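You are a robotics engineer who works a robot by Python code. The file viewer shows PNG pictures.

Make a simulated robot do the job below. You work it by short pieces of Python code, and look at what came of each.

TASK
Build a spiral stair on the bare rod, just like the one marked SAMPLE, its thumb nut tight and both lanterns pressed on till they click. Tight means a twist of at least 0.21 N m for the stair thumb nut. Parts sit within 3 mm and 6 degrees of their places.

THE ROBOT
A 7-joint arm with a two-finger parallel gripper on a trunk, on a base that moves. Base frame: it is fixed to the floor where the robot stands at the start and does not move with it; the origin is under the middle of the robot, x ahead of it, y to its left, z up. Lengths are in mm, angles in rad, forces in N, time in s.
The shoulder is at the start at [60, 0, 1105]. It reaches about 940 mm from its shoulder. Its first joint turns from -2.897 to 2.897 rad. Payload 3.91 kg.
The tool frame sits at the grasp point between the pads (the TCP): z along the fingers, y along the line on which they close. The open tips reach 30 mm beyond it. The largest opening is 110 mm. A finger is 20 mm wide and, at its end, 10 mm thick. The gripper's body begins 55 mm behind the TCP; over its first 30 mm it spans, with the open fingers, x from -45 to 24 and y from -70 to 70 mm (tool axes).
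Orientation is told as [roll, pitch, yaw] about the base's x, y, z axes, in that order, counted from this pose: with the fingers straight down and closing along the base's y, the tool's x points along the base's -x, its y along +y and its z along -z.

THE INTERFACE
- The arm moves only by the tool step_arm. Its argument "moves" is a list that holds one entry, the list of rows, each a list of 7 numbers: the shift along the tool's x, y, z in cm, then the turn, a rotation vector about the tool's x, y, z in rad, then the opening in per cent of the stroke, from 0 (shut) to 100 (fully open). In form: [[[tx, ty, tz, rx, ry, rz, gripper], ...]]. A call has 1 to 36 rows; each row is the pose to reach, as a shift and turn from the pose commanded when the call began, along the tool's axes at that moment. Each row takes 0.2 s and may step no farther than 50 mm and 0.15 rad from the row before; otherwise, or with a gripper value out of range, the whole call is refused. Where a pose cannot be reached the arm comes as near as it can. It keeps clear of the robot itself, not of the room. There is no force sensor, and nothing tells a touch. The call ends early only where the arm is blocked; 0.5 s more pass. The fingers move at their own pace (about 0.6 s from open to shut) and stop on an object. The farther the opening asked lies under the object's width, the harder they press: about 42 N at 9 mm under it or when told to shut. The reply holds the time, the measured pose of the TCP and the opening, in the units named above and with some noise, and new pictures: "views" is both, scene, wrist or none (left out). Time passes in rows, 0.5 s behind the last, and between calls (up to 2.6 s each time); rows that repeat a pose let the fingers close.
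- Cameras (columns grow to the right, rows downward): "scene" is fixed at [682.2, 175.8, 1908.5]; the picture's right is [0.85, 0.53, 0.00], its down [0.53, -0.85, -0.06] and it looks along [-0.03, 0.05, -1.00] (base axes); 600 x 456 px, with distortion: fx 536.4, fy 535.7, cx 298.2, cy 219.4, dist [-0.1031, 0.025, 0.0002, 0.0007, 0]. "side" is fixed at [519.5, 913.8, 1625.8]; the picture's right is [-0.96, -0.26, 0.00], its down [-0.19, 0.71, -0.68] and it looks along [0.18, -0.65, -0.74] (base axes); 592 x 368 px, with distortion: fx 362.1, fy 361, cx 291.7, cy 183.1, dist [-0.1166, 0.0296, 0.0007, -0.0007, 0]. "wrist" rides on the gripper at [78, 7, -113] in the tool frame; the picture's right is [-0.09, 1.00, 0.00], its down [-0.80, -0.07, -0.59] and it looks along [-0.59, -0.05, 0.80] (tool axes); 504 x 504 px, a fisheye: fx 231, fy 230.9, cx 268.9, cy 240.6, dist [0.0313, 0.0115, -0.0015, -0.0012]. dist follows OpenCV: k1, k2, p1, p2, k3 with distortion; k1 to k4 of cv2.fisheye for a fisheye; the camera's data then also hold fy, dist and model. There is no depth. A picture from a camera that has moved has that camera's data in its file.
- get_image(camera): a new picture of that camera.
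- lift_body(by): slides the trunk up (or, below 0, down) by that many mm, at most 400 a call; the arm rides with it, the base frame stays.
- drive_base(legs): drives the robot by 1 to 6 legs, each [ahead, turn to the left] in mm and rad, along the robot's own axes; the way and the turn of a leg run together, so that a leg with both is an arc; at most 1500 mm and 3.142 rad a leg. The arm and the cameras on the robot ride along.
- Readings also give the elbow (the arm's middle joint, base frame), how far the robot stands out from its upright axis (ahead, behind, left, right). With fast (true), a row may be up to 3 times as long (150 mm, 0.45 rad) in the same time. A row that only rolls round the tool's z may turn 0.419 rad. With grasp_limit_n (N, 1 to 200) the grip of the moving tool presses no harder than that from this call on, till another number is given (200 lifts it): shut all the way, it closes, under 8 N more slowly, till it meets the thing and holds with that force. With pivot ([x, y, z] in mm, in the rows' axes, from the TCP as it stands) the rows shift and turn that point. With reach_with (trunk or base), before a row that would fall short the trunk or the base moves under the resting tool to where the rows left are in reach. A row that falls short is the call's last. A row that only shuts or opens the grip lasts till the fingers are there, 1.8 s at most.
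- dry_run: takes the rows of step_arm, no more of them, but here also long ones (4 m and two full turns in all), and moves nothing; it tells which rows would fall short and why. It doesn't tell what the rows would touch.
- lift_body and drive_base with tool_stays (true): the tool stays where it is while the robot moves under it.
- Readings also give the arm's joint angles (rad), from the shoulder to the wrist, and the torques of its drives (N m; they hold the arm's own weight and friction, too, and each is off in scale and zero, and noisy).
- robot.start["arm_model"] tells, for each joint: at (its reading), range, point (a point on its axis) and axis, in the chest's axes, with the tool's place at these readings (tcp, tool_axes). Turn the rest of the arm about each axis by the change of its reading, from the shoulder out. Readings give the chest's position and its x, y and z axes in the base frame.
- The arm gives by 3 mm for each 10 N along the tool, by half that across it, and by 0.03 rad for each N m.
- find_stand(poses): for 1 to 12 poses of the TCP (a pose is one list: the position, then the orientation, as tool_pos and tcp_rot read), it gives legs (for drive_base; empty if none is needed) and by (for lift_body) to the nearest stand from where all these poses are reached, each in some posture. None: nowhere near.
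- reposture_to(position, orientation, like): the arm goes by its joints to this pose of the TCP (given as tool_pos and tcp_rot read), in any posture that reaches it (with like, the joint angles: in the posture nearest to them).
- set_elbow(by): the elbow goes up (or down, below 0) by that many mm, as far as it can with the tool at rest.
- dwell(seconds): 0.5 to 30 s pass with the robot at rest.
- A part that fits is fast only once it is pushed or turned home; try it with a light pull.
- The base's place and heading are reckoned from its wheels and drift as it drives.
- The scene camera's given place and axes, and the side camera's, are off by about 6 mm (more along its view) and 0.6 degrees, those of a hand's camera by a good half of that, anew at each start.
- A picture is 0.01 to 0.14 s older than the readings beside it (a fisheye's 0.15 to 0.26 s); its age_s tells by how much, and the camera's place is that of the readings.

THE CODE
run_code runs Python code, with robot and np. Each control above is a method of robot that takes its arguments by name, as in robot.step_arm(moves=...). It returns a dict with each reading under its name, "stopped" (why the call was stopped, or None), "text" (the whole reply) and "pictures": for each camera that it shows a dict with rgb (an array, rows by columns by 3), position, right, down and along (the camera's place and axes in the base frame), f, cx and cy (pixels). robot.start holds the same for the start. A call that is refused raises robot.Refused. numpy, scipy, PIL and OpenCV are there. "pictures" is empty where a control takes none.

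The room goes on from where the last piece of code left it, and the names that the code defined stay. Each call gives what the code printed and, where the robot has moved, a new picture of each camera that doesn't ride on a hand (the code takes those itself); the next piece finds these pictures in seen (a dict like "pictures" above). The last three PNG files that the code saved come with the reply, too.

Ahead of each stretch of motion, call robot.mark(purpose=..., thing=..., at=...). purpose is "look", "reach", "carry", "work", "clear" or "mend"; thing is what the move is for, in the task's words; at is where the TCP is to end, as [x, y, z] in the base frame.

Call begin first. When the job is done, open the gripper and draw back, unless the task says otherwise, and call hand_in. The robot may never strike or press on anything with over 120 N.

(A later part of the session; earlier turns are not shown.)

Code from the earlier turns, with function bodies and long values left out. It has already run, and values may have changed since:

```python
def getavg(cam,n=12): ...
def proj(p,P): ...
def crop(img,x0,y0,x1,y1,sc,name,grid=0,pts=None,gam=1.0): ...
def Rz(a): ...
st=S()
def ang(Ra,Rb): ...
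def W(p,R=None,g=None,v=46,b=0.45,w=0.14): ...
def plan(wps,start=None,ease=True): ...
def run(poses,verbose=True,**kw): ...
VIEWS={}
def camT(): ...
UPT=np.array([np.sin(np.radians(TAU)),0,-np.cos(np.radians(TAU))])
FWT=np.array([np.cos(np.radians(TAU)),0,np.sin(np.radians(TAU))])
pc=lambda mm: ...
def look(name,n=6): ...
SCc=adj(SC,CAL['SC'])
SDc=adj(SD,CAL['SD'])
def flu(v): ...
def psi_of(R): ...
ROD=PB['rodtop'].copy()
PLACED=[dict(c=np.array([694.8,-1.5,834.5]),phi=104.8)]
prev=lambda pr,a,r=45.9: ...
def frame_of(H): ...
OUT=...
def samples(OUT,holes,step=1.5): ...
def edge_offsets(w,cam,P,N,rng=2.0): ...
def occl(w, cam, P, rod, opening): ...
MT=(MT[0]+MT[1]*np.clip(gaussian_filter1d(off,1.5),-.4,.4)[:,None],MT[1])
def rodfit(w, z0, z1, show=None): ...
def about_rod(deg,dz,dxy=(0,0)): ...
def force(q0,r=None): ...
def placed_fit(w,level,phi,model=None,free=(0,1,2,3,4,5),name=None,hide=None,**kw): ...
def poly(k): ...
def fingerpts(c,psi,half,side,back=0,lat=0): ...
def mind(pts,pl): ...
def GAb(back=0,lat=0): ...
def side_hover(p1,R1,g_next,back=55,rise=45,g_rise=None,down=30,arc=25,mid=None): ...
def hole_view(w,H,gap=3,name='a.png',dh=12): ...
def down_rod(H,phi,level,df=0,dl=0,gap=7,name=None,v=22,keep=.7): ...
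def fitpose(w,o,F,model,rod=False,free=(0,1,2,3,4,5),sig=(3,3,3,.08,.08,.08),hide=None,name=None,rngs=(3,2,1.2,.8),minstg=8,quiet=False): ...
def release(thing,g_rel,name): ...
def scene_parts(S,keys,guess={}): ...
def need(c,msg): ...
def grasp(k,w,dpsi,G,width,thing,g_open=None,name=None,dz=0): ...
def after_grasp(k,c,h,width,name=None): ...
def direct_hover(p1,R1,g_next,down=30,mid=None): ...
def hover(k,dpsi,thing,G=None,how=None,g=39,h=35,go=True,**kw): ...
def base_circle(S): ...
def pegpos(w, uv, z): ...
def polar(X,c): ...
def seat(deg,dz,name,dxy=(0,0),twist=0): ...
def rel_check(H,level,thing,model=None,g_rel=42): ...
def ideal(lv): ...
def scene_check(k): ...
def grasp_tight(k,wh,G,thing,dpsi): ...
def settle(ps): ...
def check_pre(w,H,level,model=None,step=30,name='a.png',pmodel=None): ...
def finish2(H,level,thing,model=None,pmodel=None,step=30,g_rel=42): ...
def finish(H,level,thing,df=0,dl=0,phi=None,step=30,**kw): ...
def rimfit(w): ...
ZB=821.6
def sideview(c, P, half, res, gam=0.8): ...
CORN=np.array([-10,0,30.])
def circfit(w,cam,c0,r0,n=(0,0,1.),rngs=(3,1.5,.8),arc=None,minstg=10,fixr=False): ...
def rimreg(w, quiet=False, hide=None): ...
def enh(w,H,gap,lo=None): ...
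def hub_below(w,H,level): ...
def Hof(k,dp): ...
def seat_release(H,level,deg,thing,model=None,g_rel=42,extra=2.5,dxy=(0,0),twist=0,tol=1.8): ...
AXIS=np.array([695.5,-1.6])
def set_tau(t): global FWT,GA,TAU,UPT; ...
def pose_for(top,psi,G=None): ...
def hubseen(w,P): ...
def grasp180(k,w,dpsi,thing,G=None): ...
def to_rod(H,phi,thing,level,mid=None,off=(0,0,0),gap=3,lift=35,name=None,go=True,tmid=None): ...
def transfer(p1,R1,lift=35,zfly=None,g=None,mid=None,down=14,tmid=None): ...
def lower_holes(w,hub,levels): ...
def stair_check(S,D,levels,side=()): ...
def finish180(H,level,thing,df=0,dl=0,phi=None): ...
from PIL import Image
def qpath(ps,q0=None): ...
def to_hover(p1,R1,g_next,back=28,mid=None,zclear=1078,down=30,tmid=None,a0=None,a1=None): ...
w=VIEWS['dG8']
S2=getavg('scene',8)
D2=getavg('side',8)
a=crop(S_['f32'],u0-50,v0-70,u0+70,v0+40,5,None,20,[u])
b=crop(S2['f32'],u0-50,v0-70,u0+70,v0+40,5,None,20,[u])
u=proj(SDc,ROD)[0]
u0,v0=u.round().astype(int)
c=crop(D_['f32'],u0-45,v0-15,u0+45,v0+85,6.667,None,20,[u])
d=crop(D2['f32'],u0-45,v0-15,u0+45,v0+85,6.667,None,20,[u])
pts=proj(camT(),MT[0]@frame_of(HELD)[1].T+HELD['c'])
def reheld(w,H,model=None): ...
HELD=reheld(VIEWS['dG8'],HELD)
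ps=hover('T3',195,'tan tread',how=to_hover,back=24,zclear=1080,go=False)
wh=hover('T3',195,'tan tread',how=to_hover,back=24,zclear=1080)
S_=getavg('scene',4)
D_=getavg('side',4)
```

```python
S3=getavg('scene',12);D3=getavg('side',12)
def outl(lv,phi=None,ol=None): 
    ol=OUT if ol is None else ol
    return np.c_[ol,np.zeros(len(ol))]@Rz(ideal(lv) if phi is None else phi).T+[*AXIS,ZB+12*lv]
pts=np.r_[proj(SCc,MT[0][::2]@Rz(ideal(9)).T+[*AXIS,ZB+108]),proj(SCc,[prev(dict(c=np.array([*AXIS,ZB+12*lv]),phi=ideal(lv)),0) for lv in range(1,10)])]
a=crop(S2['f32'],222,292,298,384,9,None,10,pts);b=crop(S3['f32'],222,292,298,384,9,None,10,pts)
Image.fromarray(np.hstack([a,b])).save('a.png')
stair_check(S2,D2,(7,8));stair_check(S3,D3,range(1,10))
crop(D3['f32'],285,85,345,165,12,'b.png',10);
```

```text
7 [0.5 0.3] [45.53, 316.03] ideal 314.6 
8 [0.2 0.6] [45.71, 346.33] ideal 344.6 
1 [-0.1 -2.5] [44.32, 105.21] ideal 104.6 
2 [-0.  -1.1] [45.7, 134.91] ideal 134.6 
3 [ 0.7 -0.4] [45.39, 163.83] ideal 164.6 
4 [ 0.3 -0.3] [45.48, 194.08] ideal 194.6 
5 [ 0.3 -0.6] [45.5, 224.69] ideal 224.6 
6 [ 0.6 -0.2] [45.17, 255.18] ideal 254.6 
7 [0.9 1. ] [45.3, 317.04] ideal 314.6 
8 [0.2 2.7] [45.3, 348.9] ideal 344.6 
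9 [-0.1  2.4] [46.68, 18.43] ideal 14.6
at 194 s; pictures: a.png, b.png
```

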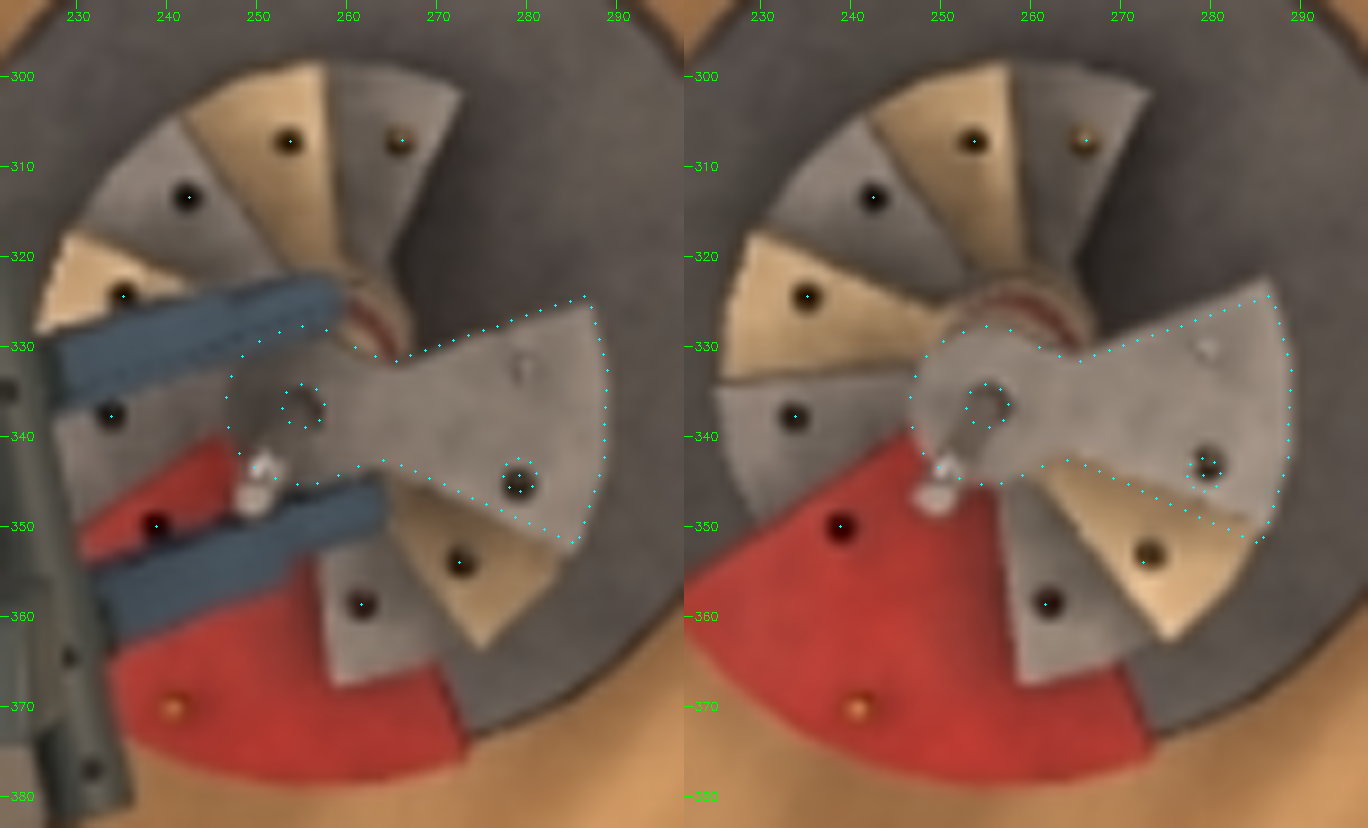

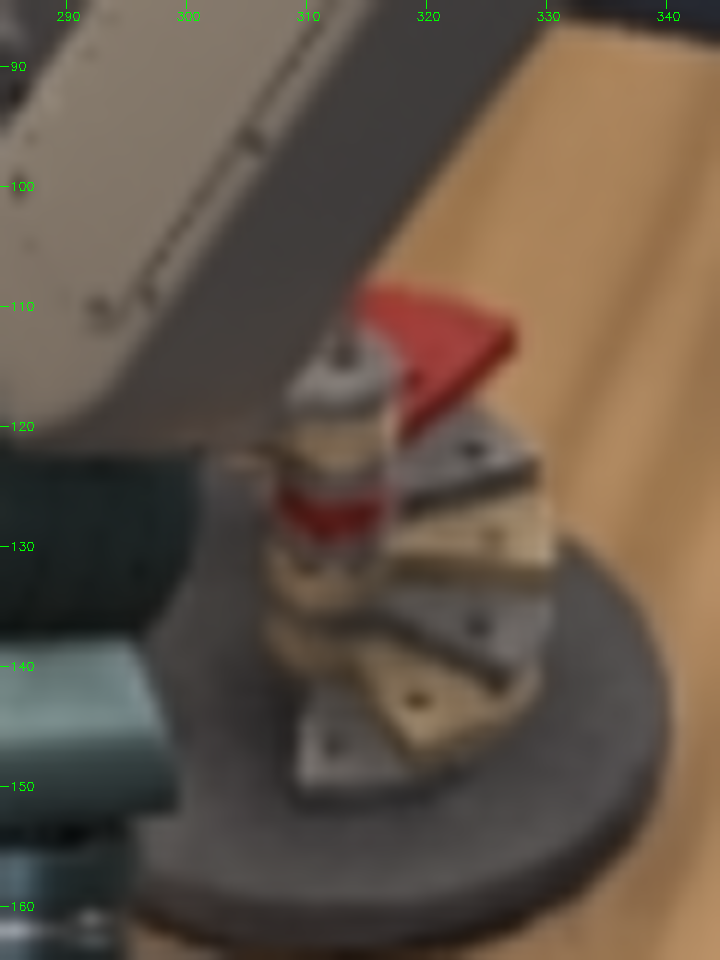

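```python
for n in 'dsx':
    w=VIEWS[n+'G8'];pe,Re=w['pose'];print(n,w['rd']['t'],pe.round(2),round(psi_of(Re),2))
    xy=rodfit(w,945,975)[0]
    lower_holes(w,np.array([696.5,-1.5,0]),[1,2,3,7,8,9] if n!='d' else [1,2,3,7,8])
    for lv in (9,8):
        if n=='d' and lv==9: continue
        o=Re.T@(np.array([696.5,-1.5,ZB+12*lv])-pe);F=Re.T@Rz(ideal(lv)+1)
        if lv==9: fitpose(w,o,F,MT,rod=True)
Image.fromarray(np.hstack([crop(VIEWS[n+'G8']['f32'],235,125,350,255,4.2,None,10,gam=.7) for n in 'dsx'])).save('a.png')
for k,lv in (('G4',3),('T4',4),('G5',5),('G2',7),('T6',8),('G6',1),('T2',2)):
    if 'x'+k in VIEWS: print(k,VIEWS['x'+k]['rd']['t'])
```

```text
d 187.4 [686.26 -11.6  952.5 ] 44.91
  level 8 [45.74, 344.02] ideal 344.6 size [2.  2.2]
s 188.6 [686.15 -11.54 944.17] 45.03
  level 8 [45.54, 343.48] ideal 344.6 size [2.  2.1]
  level 9 [46.44, 14.22] ideal 14.6 size [1.9 2.2]
fit n 97 med 0.15 d [ 0.33  0.48 -0.18] deg [-2.23 -0.55 -1.98] dil -0.07 sd [0.11 0.11 0.48 0.33 0.35 0.11 0.03]
x 190.2 [685.86 -11.2  955.79] 45.03
  level 1 [50.12, 110.06] ideal 104.6 size [2.8 3.4]
  level 8 [45.73, 346.19] ideal 344.6 size [2.  2.2]
  level 9 [45.38, 16.42] ideal 14.6 size [1.8 2.1]
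fit n 91 med 0.16 d [-0.17  0.31 -0.43] deg [-2.84  0.88  0.86] dil 0.01 sd [0.14 0.1  0.57 0.4  0.38 0.1  0.04]
G4 159.9
T4 174.7
G5 111.4
G2 70.0
T6 50.6
T2 97.1
at 194 s; pictures: a.png
```

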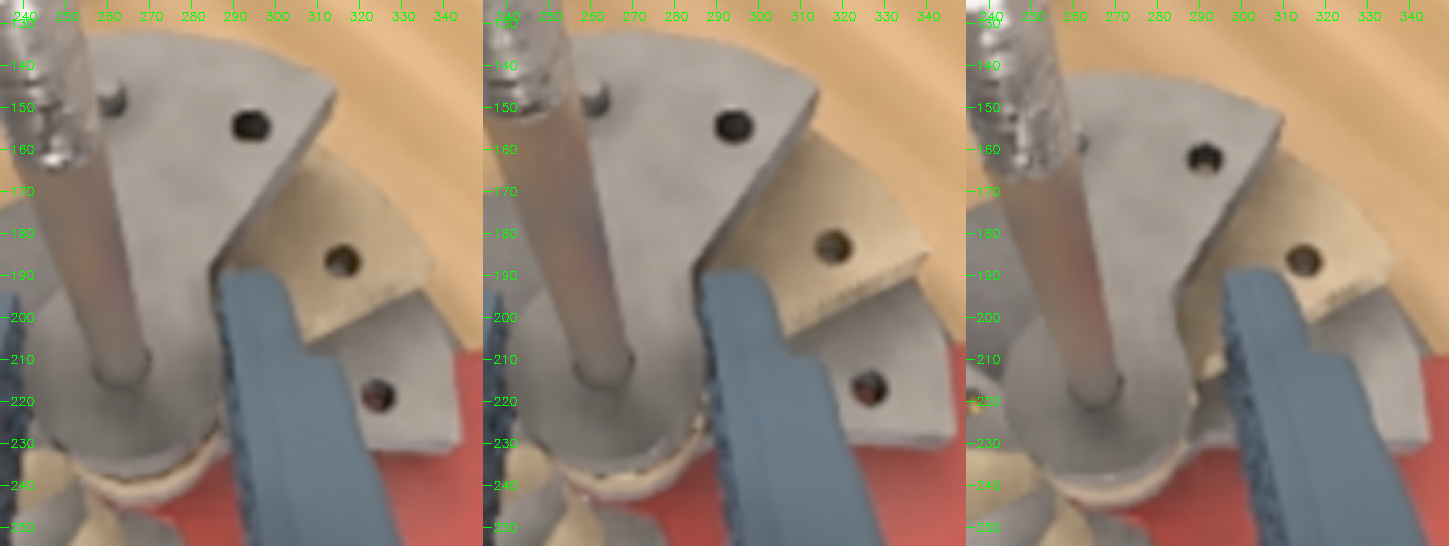

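```python
PLACED[-1]=dict(c=np.array([*AXIS,ZB+108]),phi=17.2)
HELD=grasp180('T3',wh,195,'tan tread')
ps=to_rod(HELD,47.2,'tan tread',10,go=False,tmid=22);print(qpath(ps)[::2].round(2));print(np.array([p for p,_,_ in ps])[::2].round(0))
```

```text
seen [701.46 332.97 817.4 ] [8.25 8.42]
fit n 64 med 0.13 d [-0.01 -0.02  0.  ] deg [0.  0.  0.2] dil 0.04 sd [0.05 0.05 0.15 0.03]
t 195.4 rows 6 pos [703.3, 324.0, 836.4] err [-0.7  2.4 -0. ] [ 0.003 -0.002  0.004] open 30.1 
  q [0.354, 0.92, 0.279, 1.85, 0.531, 0.717, 0.709] elb [552.0, 174.5, 1304.6] tq [0.19, -21.74, 2.07, -3.43, 0.3, 0.53, 0.06] chest [186.5, 283.3, 1104.6]
fit n 64 med 0.14 d [ 0.05 -0.01  0.  ] deg [ 0.    0.   -0.73] dil -0.05 sd [0.04 0.03 0.12 0.02]
held [ 12.14  -0.24 -18.89] [-32.02  12.31 -18.89] moved [0.13 1.54 0.  ] corner z 0.61
23 every row is in reach ('forearm 206 body 89 fingers 11 ikerr 0.0', array([ 0.29,  0.55, -0.01,  1.65, -0.66,  1.15, -1.08]))
[[ 0.33  0.87  0.25  1.86  0.56  0.75  0.71]
 [ 0.29  0.76  0.17  1.81  0.45  0.95  0.64]
 [ 0.26  0.69  0.12  1.73  0.3   1.14  0.5 ]
 [ 0.26  0.62  0.09  1.65  0.16  1.3   0.32]
 [ 0.26  0.58  0.07  1.58  0.03  1.41  0.11]
 [ 0.25  0.56  0.06  1.52 -0.1   1.48 -0.13]
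 [ 0.25  0.55  0.03  1.5  -0.23  1.49 -0.38]
 [ 0.25  0.55  0.01  1.51 -0.36  1.45 -0.62]
 [ 0.25  0.54 -0.01  1.54 -0.49  1.36 -0.85]
 [ 0.28  0.52 -0.02  1.6  -0.61  1.23 -1.06]
 [ 0.29  0.54 -0.02  1.64 -0.66  1.15 -1.09]
 [ 0.29  0.55 -0.02  1.65 -0.66  1.15 -1.08]]
[[ 704.  322.  854.]
 [ 704.  295.  910.]
 [ 703.  261.  961.]
 [ 703.  226. 1011.]
 [ 703.  192. 1052.]
 [ 703.  157. 1080.]
 [ 702.  122. 1095.]
 [ 702.   87. 1097.]
 [ 702.   53. 1095.]
 [ 701.   19. 1092.]
 [ 701.    9. 1071.]
 [ 701.    9. 1068.]]
at 195 s; pictures: scene, side, c.png, b.png
```

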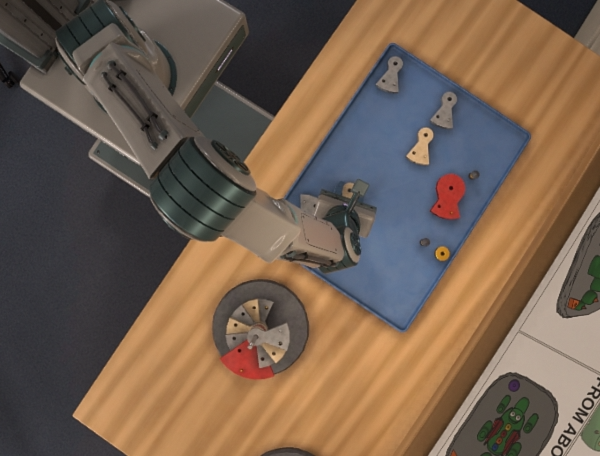

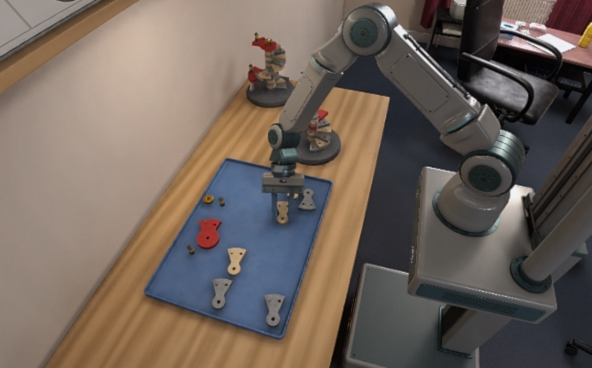

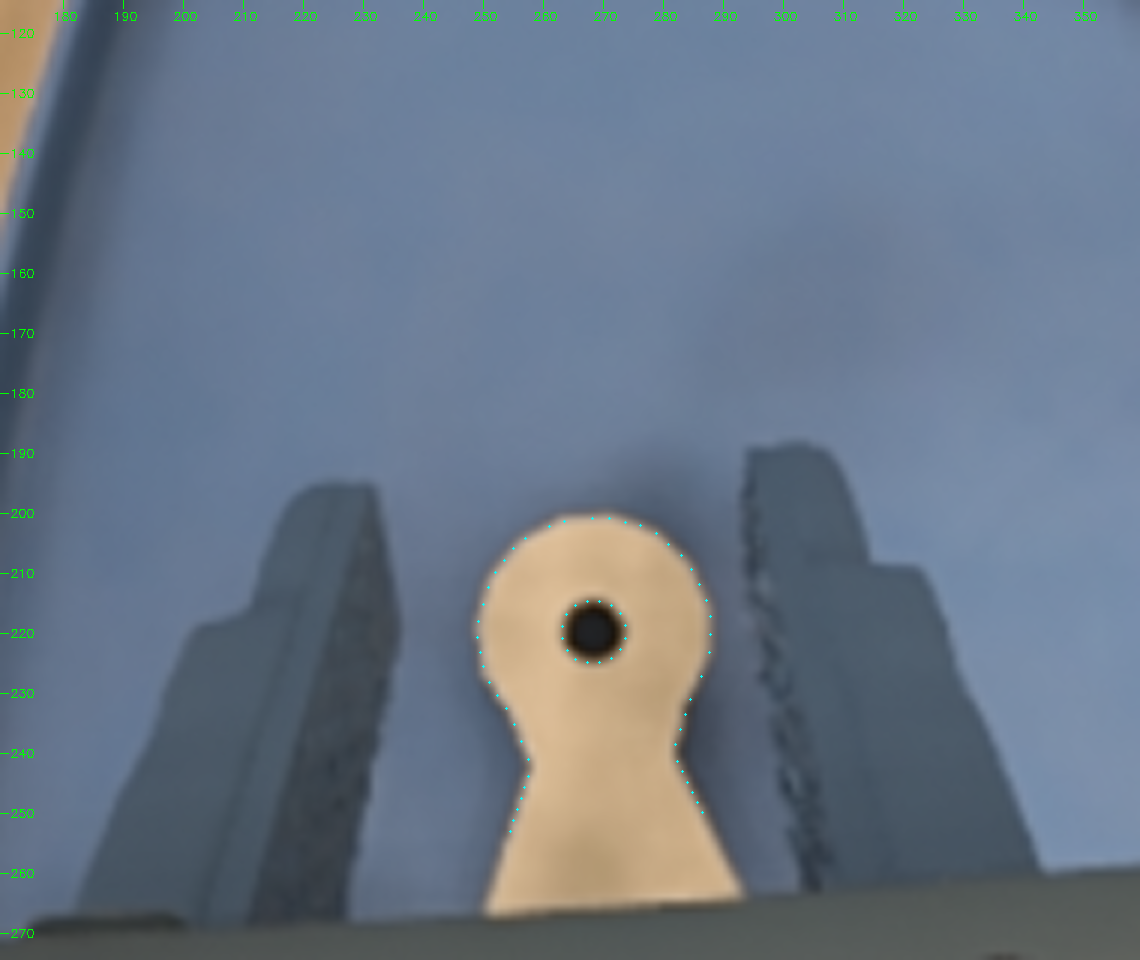

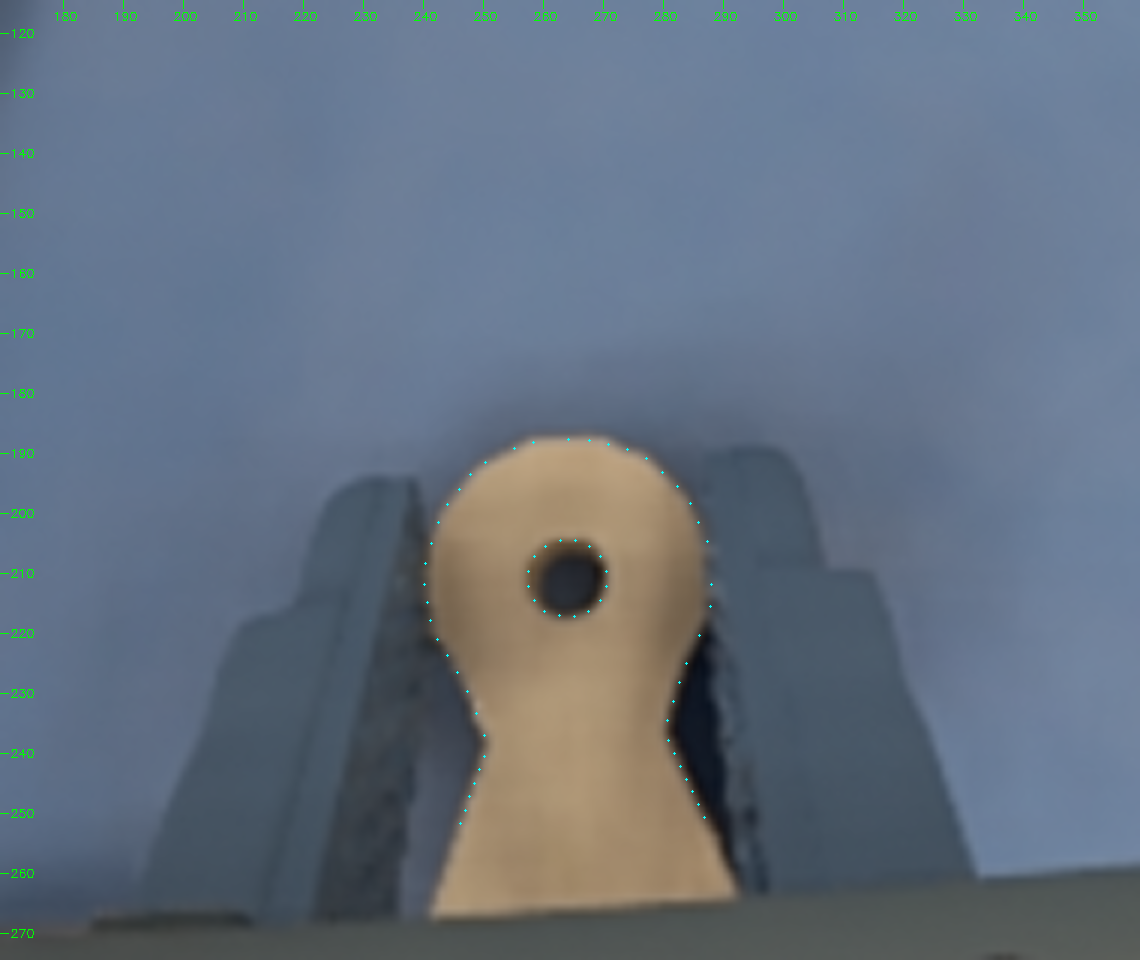

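```python
w=to_rod(HELD,47.2,'tan tread',10)
```

```text
23 every row is in reach ('forearm 203 body 89 fingers 11 ikerr 0.0', array([ 0.29,  0.55, -0.02,  1.65, -0.66,  1.15, -1.08]))
t 200.3 rows 23 pos [700.9, 10.2, 1068.5] err [-0.3  1.1  0.8] [-0.007  0.003  0.001] open 29.8 
  q [0.576, 0.578, 0.387, 1.649, -0.859, 1.264, -0.941] elb [449.7, 164.4, 1405.7] tq [0.25, -20.28, 1.29, -6.41, -0.61, 0.48, 0.08] chest [186.1, 284.0, 1104.8]
[ 0.2887  0.8742  0.2079 -0.0058  0.0018  0.0002]
hub at [ 695.67   -1.03 1049.19] axis by pose: fwd 0.58 left 0.10
at 200 s; pictures: scene, side, a.png
```

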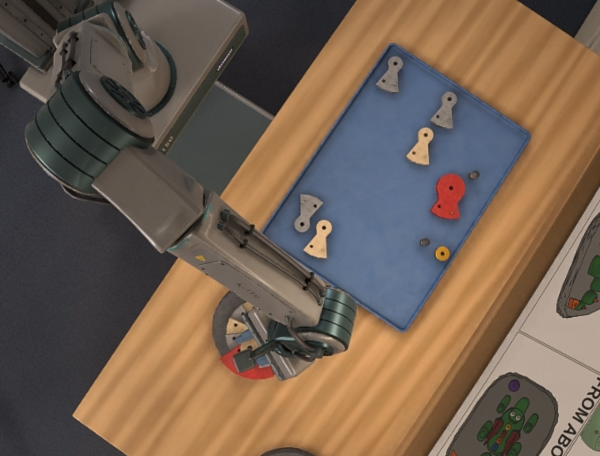

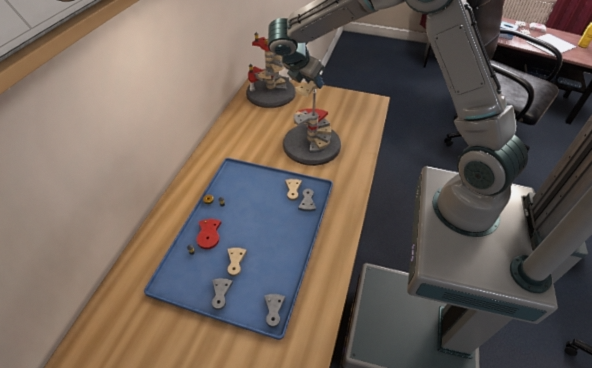

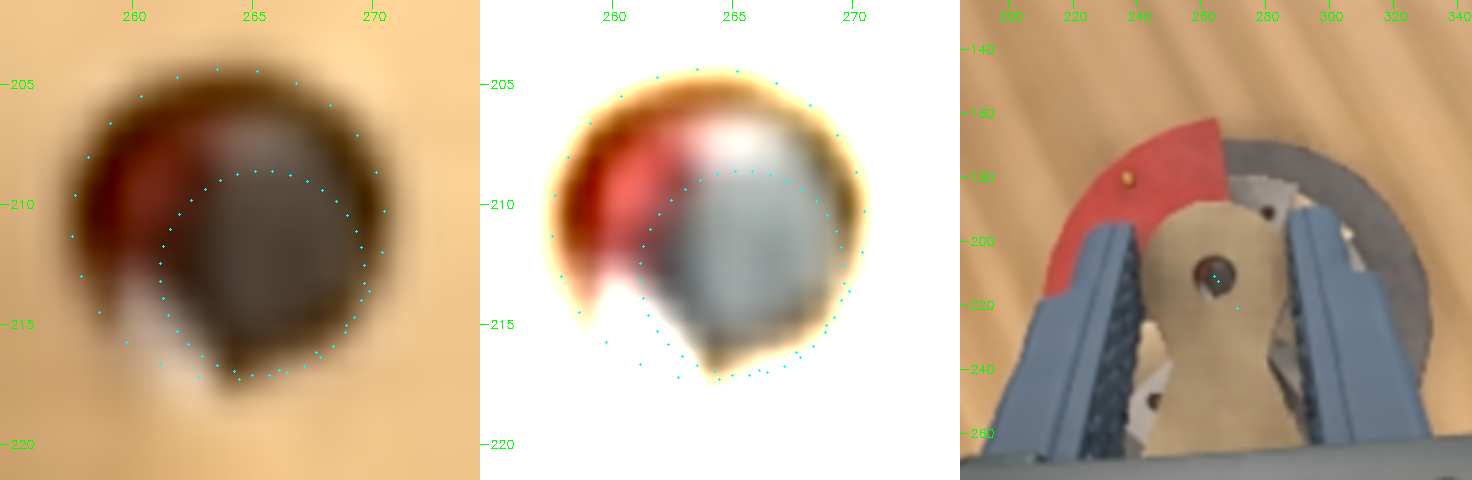

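```python
def finish180(H,level,thing,df=0,dl=0,phi=None,twist=0,down=True):
    w=down_rod(H,phi or ideal(level),level,df=df,dl=dl,keep=.5) if down else VIEWS['d'+H['k']]
    o,F=frame_of(H);oo,FF=fitpose(w,o,F,MT,rod=True,free=(0,1,5));pe,Re=w['pose'];lower_holes(w,pe+Re@H['c'],range(max(1,level-8),level))
    pts=proj(camT(),MT[0]@F.T+o)
    Image.fromarray(np.hstack([crop(VIEWS[n+H['k']]['f32'],232,180,298,270,8,None,10,pts,gam=.6) for n in 'gd'])).save('a.png')
    need(np.linalg.norm(oo-o)<1.0 and ang(F,FF)<.025,'moved in grip')
    zt=ZB+12*level;ws=seat(0,zt-(st.p+st.R@H['c'])[2]-2.6,'s'+H['k'],twist=twist);pe,Re=ws['pose'];z=(pe+Re@H['c'])[2];print('top z',round(z,2),zt)
    oo,FF=fitpose(ws,o,F,MT,rod=True,free=(0,1,5));Fw=Re@FF;print('phi seated',np.degrees(np.arctan2(Fw[1,0],Fw[0,0]))%360)
    need(z<zt+.8,'not seated')
    wr=release(thing,pc(42),'x'+H['k']);pl=placed_fit(wr,level,ideal(level),free=(0,1,5),name='b.png');PLACED.append(pl)
finish180(HELD,10,'tan tread',df=0.2,dl=-0.3,phi=47.2,twist=-3.2)
```

```text
10 ('forearm 163 body 24 fingers 11 ikerr 0.0', array([ 0.35,  0.7 ,  0.06,  1.71, -0.79,  1.01, -0.89]))
t 202.5 rows 10 pos [701.4, 10.7, 967.7] err [0.4 1.6 1.2] [ 0.    -0.002  0.001] open 30.3 
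  q [0.534, 0.726, 0.321, 1.712, -0.944, 1.107, -0.785] elb [488.9, 148.4, 1368.0] tq [1.86, -20.6, -0.17, -5.19, -0.74, 0.76, 0.06] chest [186.2, 284.3, 1104.8]
[-0.1321  0.8066  0.6105  0.0005 -0.0011  0.001 ]
hub at [695.28  -0.96 948.17] hole at [726.43  32.75 948.21]
fit n 39 med 0.26 d [-1.58 -1.34  0.  ] deg [ 0.    0.   -1.17] dil 0.46 sd [0.09 0.08 0.19 0.04]
  level 4 [46.27, 196.38] ideal 194.6 size [1.9 2. ]
  level 5 [46.79, 225.55] ideal 224.6 size [1.9 2.2]
  level 6 [47.12, 255.12] ideal 254.6 size [2.  2.4]
Traceback (most recent call last):
  File "code104", line 11, in <module>
    finish180(HELD,10,'tan tread',df=0.2,dl=-0.3,phi=47.2,twist=-3.2)
    ~~~~~~~~~^^^^^^^^^^^^^^^^^^^^^^^^^^^^^^^^^^^^^^^^^^^^^^^^^^^^^^^^
  File "code104", line 6, in finish180
    need(np.linalg.norm(oo-o)<1.0 and ang(F,FF)<.025,'moved in grip')
    ~~~~^^^^^^^^^^^^^^^^^^^^^^^^^^^^^^^^^^^^^^^^^^^^^^^^^^^^^^^^^^^^^
  File "code51", line 4, in need
    if not c: raise RuntimeError('CHECK FAILED: '+msg)
              ^^^^^^^^^^^^^^^^^^^^^^^^^^^^^^^^^^^^^^^^
RuntimeError: CHECK FAILED: moved in grip
at 203 s; pictures: scene, side, a.png
```

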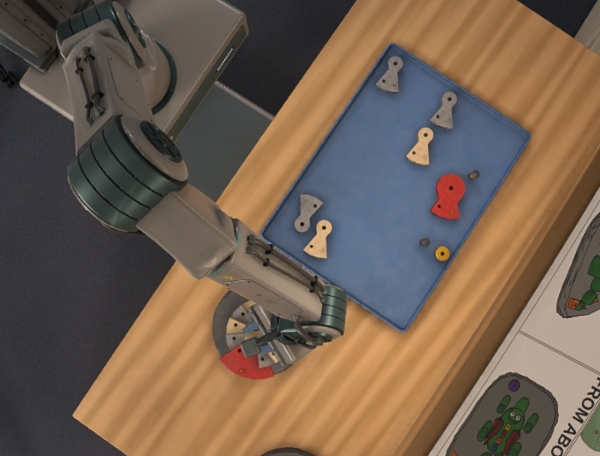

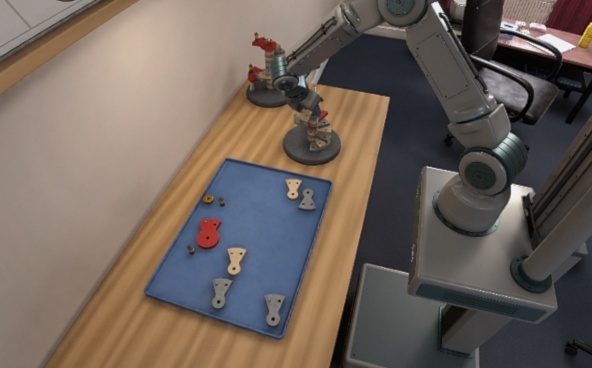

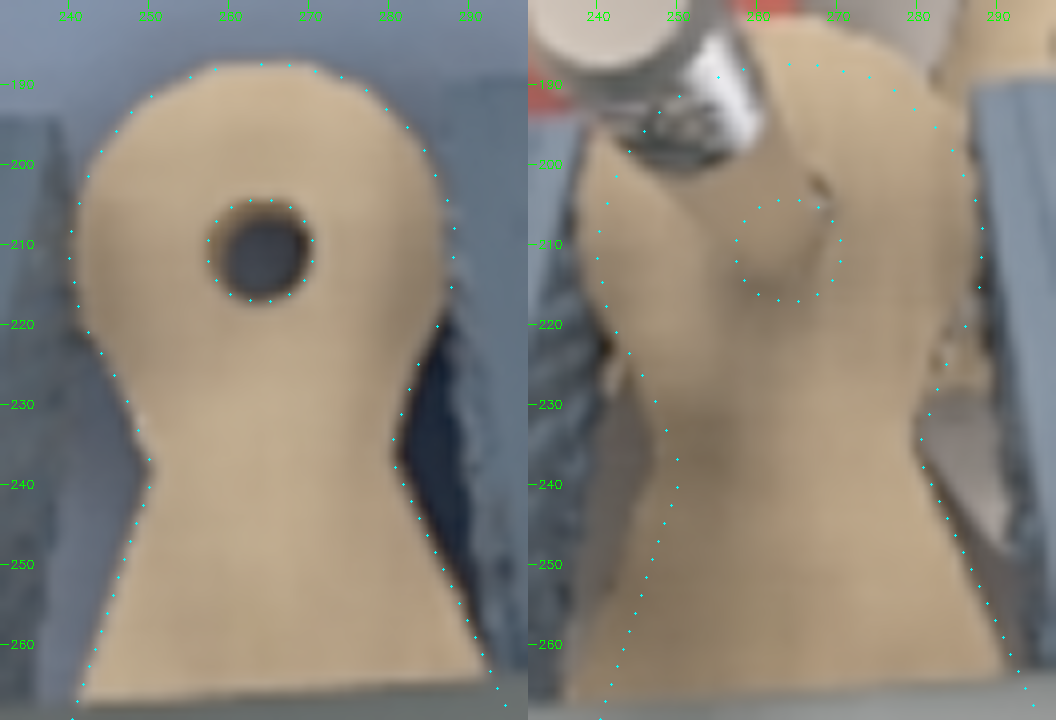

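```python
w=look('d2T3',16);o,F=frame_of(HELD)
for up in (2,5,8):
    o1,F1=fitpose(w,o+up*UPT+2*FWT,F,MT,rod=True,name='b.png',sig=(4,4,4,.1,.1,.1),minstg=5)
    print(flu(o1).round(2),flu(F1[:,2]).round(3))
print(w['rd']['opening'],w['rd']['joint torques'])
r=VIEWS['rT3'];o2,F2=fitpose(r,o,F,MT);print(flu(o2).round(2),flu(F2[:,2]).round(3))
S4=getavg('scene',8);D4=getavg('side',8)
crop(D4['f32'],270,60,350,165,9,'a.png',10);
stair_check(S4,D4,range(3,9))
print(rodfit(w,960,990)[:3],rodfit(w,990,1010)[:3])
```

```text
fit n 44 med 0.14 d [0.33 0.01 8.8 ] deg [ 0.77  0.61 -1.21] dil -0.24 sd [0.09 0.09 0.85 2.83 1.79 0.24 0.07]
[13.81 -0.15 -8.1 ] [-0.006  0.016  1.   ]
fit n 44 med 0.14 d [0.33 0.01 5.79] deg [ 0.77  0.62 -1.21] dil -0.24 sd [0.09 0.09 0.85 2.83 1.79 0.24 0.07]
[13.81 -0.15 -8.1 ] [-0.007  0.016  1.   ]
fit n 45 med 0.21 d [0.28 0.23 1.89] deg [-12.05   1.19  -1.44] dil -0.09 sd [0.09 0.13 0.88 3.92 2.56 0.17 0.11]
[13.8  -0.38 -9.  ] [-0.079 -0.194  0.978]
30.3 [1.86, -20.6, -0.17, -5.19, -0.74, 0.76, 0.06]
fit n 62 med 0.11 d [0.   0.01 0.02] deg [ 1.98  1.65 -0.3 ] dil -0.05 sd [0.07 0.06 0.56 1.79 1.21 0.18 0.03]
[ 12.13  -0.24 -18.87] [-0.018  0.041  0.999]
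3 [ 0.6 -0.7] [45.36, 164.28] ideal 164.6 
4 [ 0.2 -0.2] [45.52, 193.9] ideal 194.6 
5 [ 0.1 -0.7] [45.74, 224.62] ideal 224.6 
6 [ 0.5 -0.4] [45.36, 255.03] ideal 254.6 
7 [0.8 0.6] [45.44, 316.54] ideal 314.6 
8 [-0.8  2.9] [44.25, 348.88] ideal 344.6 
(array([695.30973901,  -1.61520744]), np.float64(3.9979171010472228), np.float64(19.03101765630854)) (array([696.54658607,  -1.5131709 ]), np.float64(2.436659223758501), np.float64(19.050145652684005))
at 203 s; pictures: b.png, a.png
```

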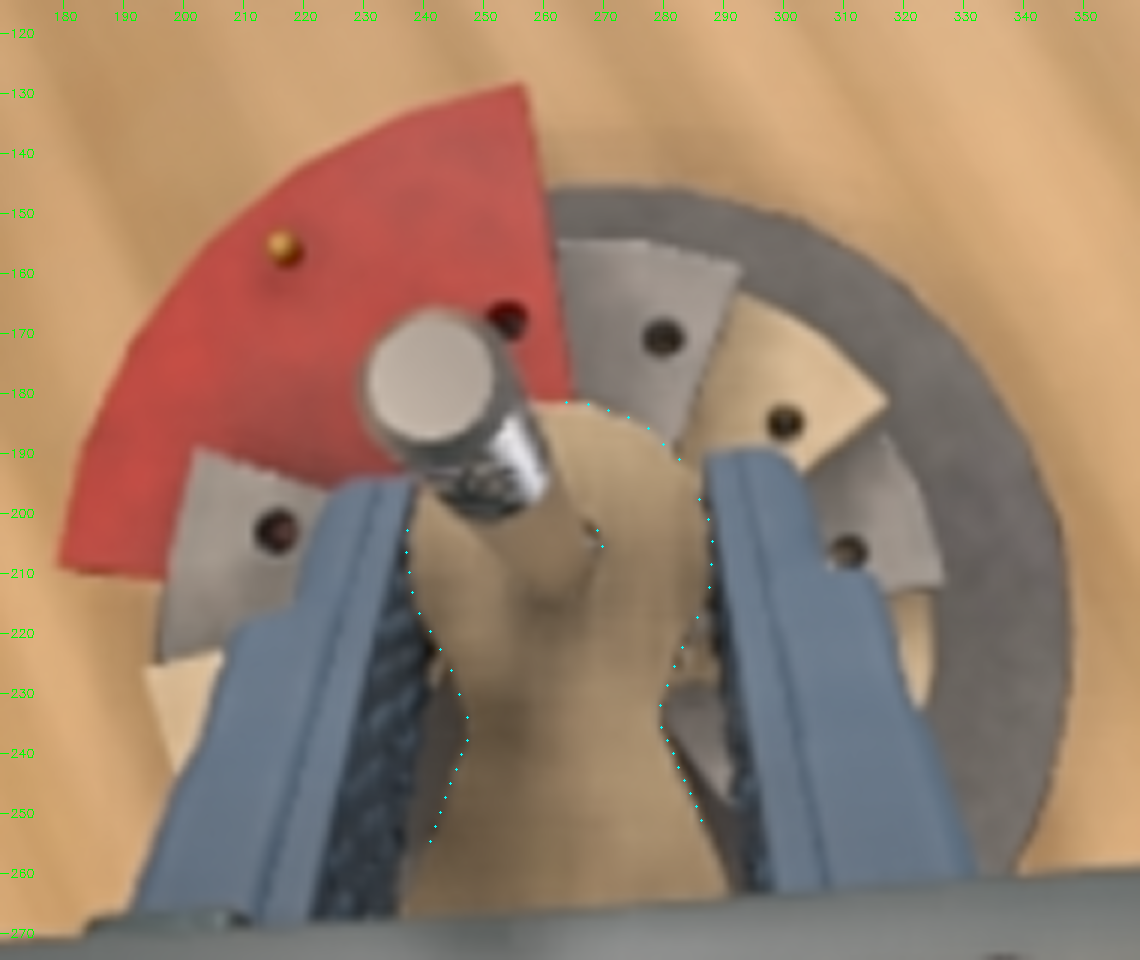

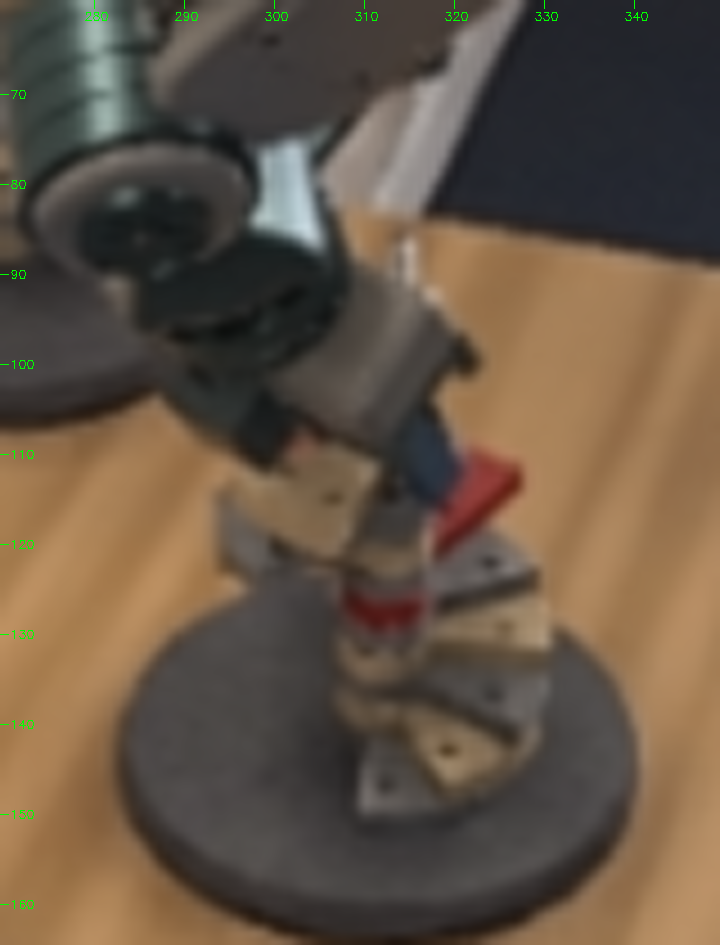

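```python
robot.mark(purpose='mend',thing='tan tread',at=[float(v) for v in st.p+[0,0,-5.5]])
p,R=about_rod(1.2,-5.5)
ps=settle(plan([W(p,R,v=4)]));ps+=[(p,R,pc(36))]*2
run(ps);w=look('mT3',12);pe,Re=w['pose'];print('corner z',(pe+Re@CORN)[2],'level 9 top',ZB+108)
for up in (0,5,10):
    o1,F1=fitpose(w,o+up*UPT+1.7*FWT,F,MT,rod=True,name='b.png' if up==5 else None,sig=(4,4,6,.1,.1,.1),minstg=5)
    Fw=Re@F1;print(flu(o1).round(2),flu(F1[:,2]).round(3),(pe+Re@o1).round(2),np.degrees(np.arctan2(Fw[1,0],Fw[0,0])))
D5=getavg('side',8)
Image.fromarray(np.hstack([crop(D_['f32'],285,85,335,140,12,None,10) for D_ in (D4,D5)])).save('a.png')
```

```text
t 204.0 rows 6 pos [700.9, 10.5, 962.4] err [0.1 1.3 1.4] [ 0.003 -0.001 -0.008] open 36.2 
  q [0.552, 0.733, 0.344, 1.724, -0.972, 1.1, -0.773] elb [490.2, 141.5, 1364.3] tq [0.51, -21.04, 1.15, -5.49, -0.52, 0.39, 0.1] chest [185.4, 283.1, 1105.8]
corner z 931.3698412285947 level 9 top 929.6
fit n 39 med 0.11 d [2.06 0.22 1.12] deg [-15.27  -2.43   0.37] dil 0.12 sd [0.09 0.12 1.07 2.62 1.84 0.19 0.15]
[ 11.79   0.12 -17.78] [-0.031 -0.265  0.964] [695.41  -1.08 943.9 ] 48.79580986613936
fit n 40 med 0.16 d [ 2.11  0.26 -2.72] deg [-13.33  -3.41   0.43] dil -0.04 sd [0.09 0.14 1.2  2.96 1.96 0.23 0.15]
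[ 11.73   0.09 -16.61] [-0.005 -0.238  0.971] [695.41  -1.01 945.06] 48.92900931365711
fit n 41 med 0.18 d [ 2.13  0.27 -7.4 ] deg [-12.68  -3.35   0.47] dil -0.08 sd [0.09 0.14 1.22 3.08 2.02 0.23 0.15]
[ 11.71   0.09 -16.29] [-0.003 -0.227  0.974] [695.41  -0.99 945.38] 48.946933599214844
at 204 s; pictures: scene, side, b.png, a.png
```

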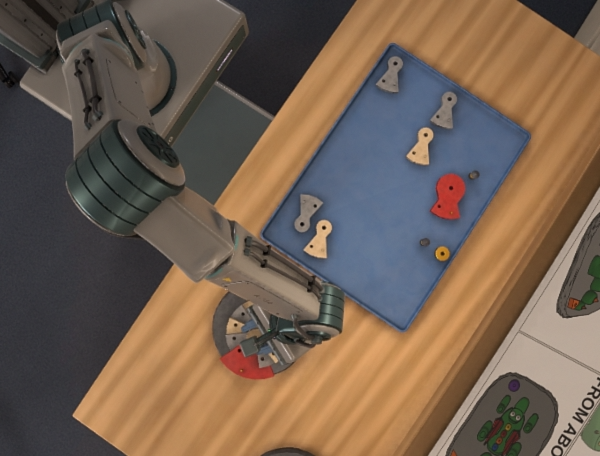

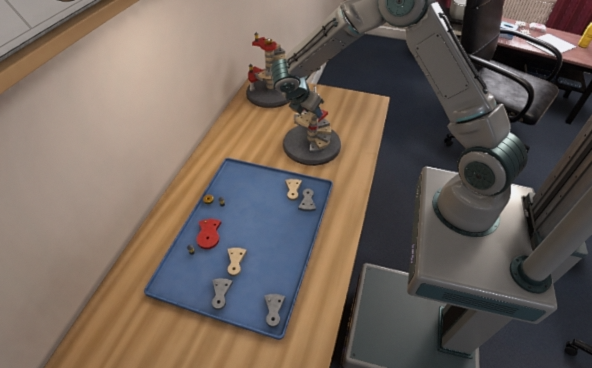

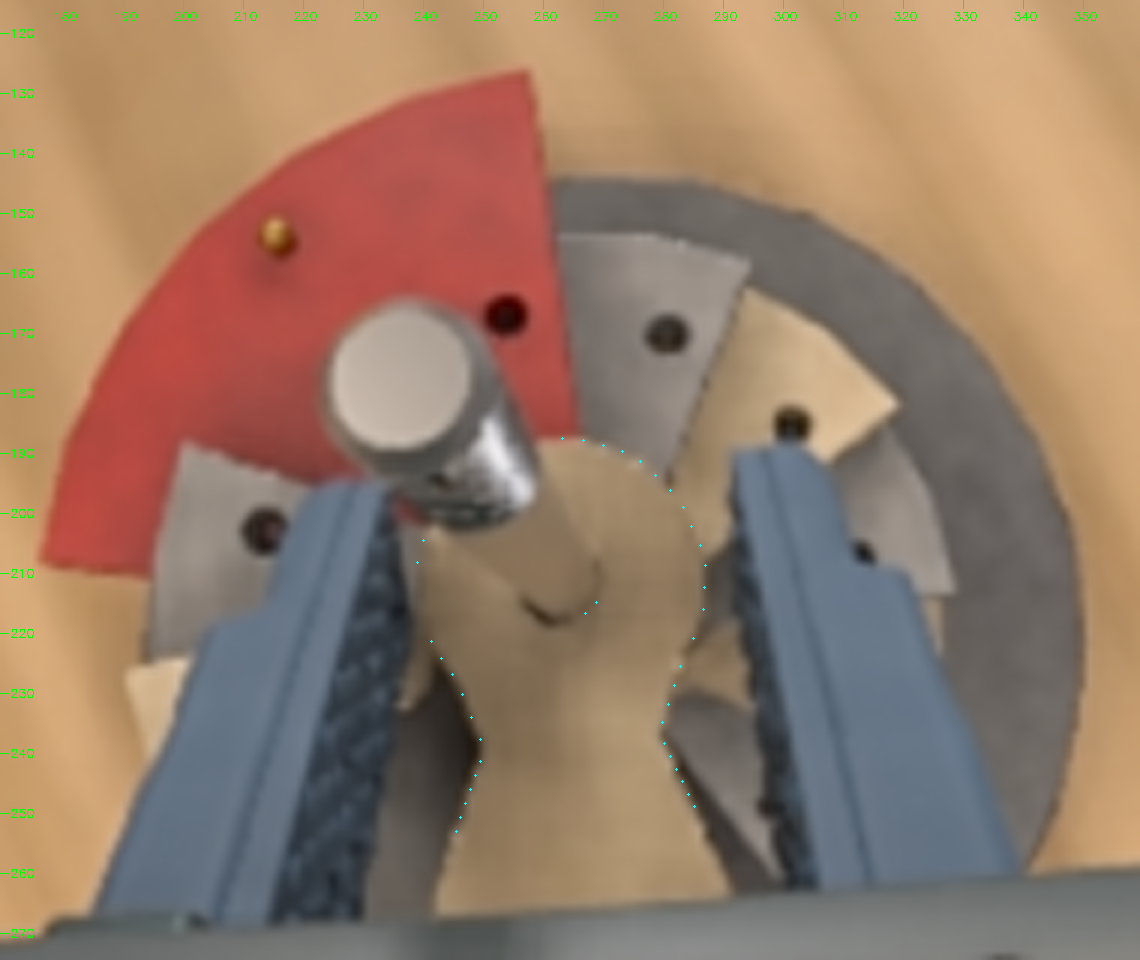

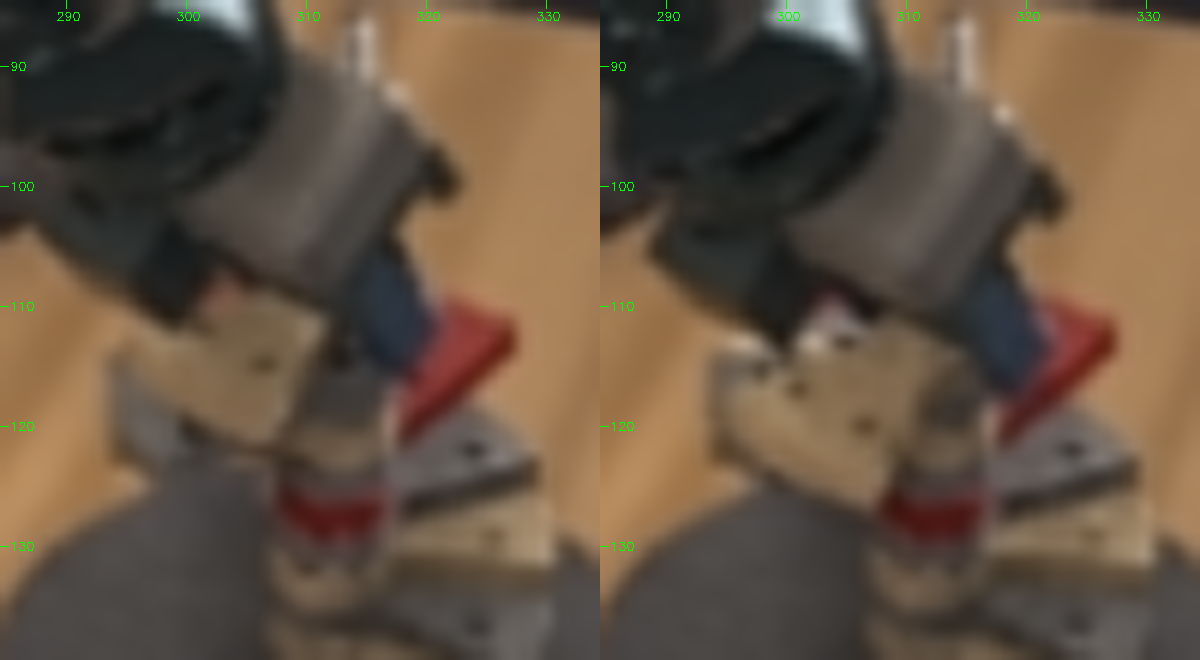

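```python
robot.mark(purpose='mend',thing='tan tread',at=[float(v) for v in st.p+[0,0,2.5]])
p=st.p+[0,0,2.5];run([(p,st.R,st.g),(p,st.R,pc(24)),(p,st.R,pc(24))])
w=look('m2T3',12);pe,Re=w['pose'];print('corner z',(pe+Re@CORN)[2],'level 9 top',ZB+108)
for up in (-3,0,3):
    o1,F1=fitpose(w,o+up*UPT,F,MT,rod=True,name='b.png' if up==0 else None,sig=(4,4,6,.01,.01,.1),minstg=5)
    Fw=Re@F1;print(flu(o1).round(2),flu(F1[:,2]).round(3),(pe+Re@o1).round(2),np.degrees(np.arctan2(Fw[1,0],Fw[0,0])))
lower_holes(w,pe+Re@o1,range(3,9))
D6=getavg('side',8)
Image.fromarray(np.hstack([crop(D_['f32'],285,85,335,140,12,None,10,proj(SDc,outl(10,47.5))) for D_ in (D5,D6)])).save('a.png')
```

```text
t 205.1 rows 3 pos [700.7, 8.8, 962.9] err [-0.1 -0.4 -0.6] [ 0.003 -0.001 -0.008] open 30.4 
  q [0.552, 0.731, 0.344, 1.723, -0.97, 1.101, -0.777] elb [489.7, 140.6, 1369.0] tq [-0.18, -21.14, 1.23, -5.33, -0.53, 0.49, 0.07] chest [185.4, 283.1, 1105.9]
corner z 933.1607916082575 level 9 top 929.6
fit n 42 med 0.16 d [-0.14 -0.43  2.47] deg [-0.03  0.02  0.76] dil -0.2 sd [0.08 0.09 0.93 0.57 0.57 0.17 0.08]
[ 12.39   0.14 -19.42] [-0. -0.  1.] [695.11  -2.44 944.04] 48.89771611406043
fit n 41 med 0.17 d [-0.12 -0.42 -0.3 ] deg [-0.02  0.02  0.8 ] dil -0.22 sd [0.09 0.09 0.95 0.57 0.57 0.18 0.08]
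[ 12.37   0.13 -19.2 ] [-0. -0.  1.] [695.11  -2.42 944.26] 48.93761668482463
fit n 41 med 0.16 d [-0.12 -0.42 -3.23] deg [-0.04 -0.01  0.81] dil -0.22 sd [0.08 0.08 0.92 0.57 0.57 0.17 0.08]
[ 12.37   0.14 -19.12] [-0.    -0.001  1.   ] [695.12  -2.42 944.34] 48.949334994060635
  level 4 [45.93, 194.86] ideal 194.6 size [2. 2.]
  level 5 [46.25, 224.49] ideal 224.6 size [2.  2.2]
  level 6 [46.11, 254.75] ideal 254.6 size [2.  2.2]
  level 7 [45.99, 315.82] ideal 314.6 size [2.1 2.2]
at 205 s; pictures: scene, side, b.png, a.png
```

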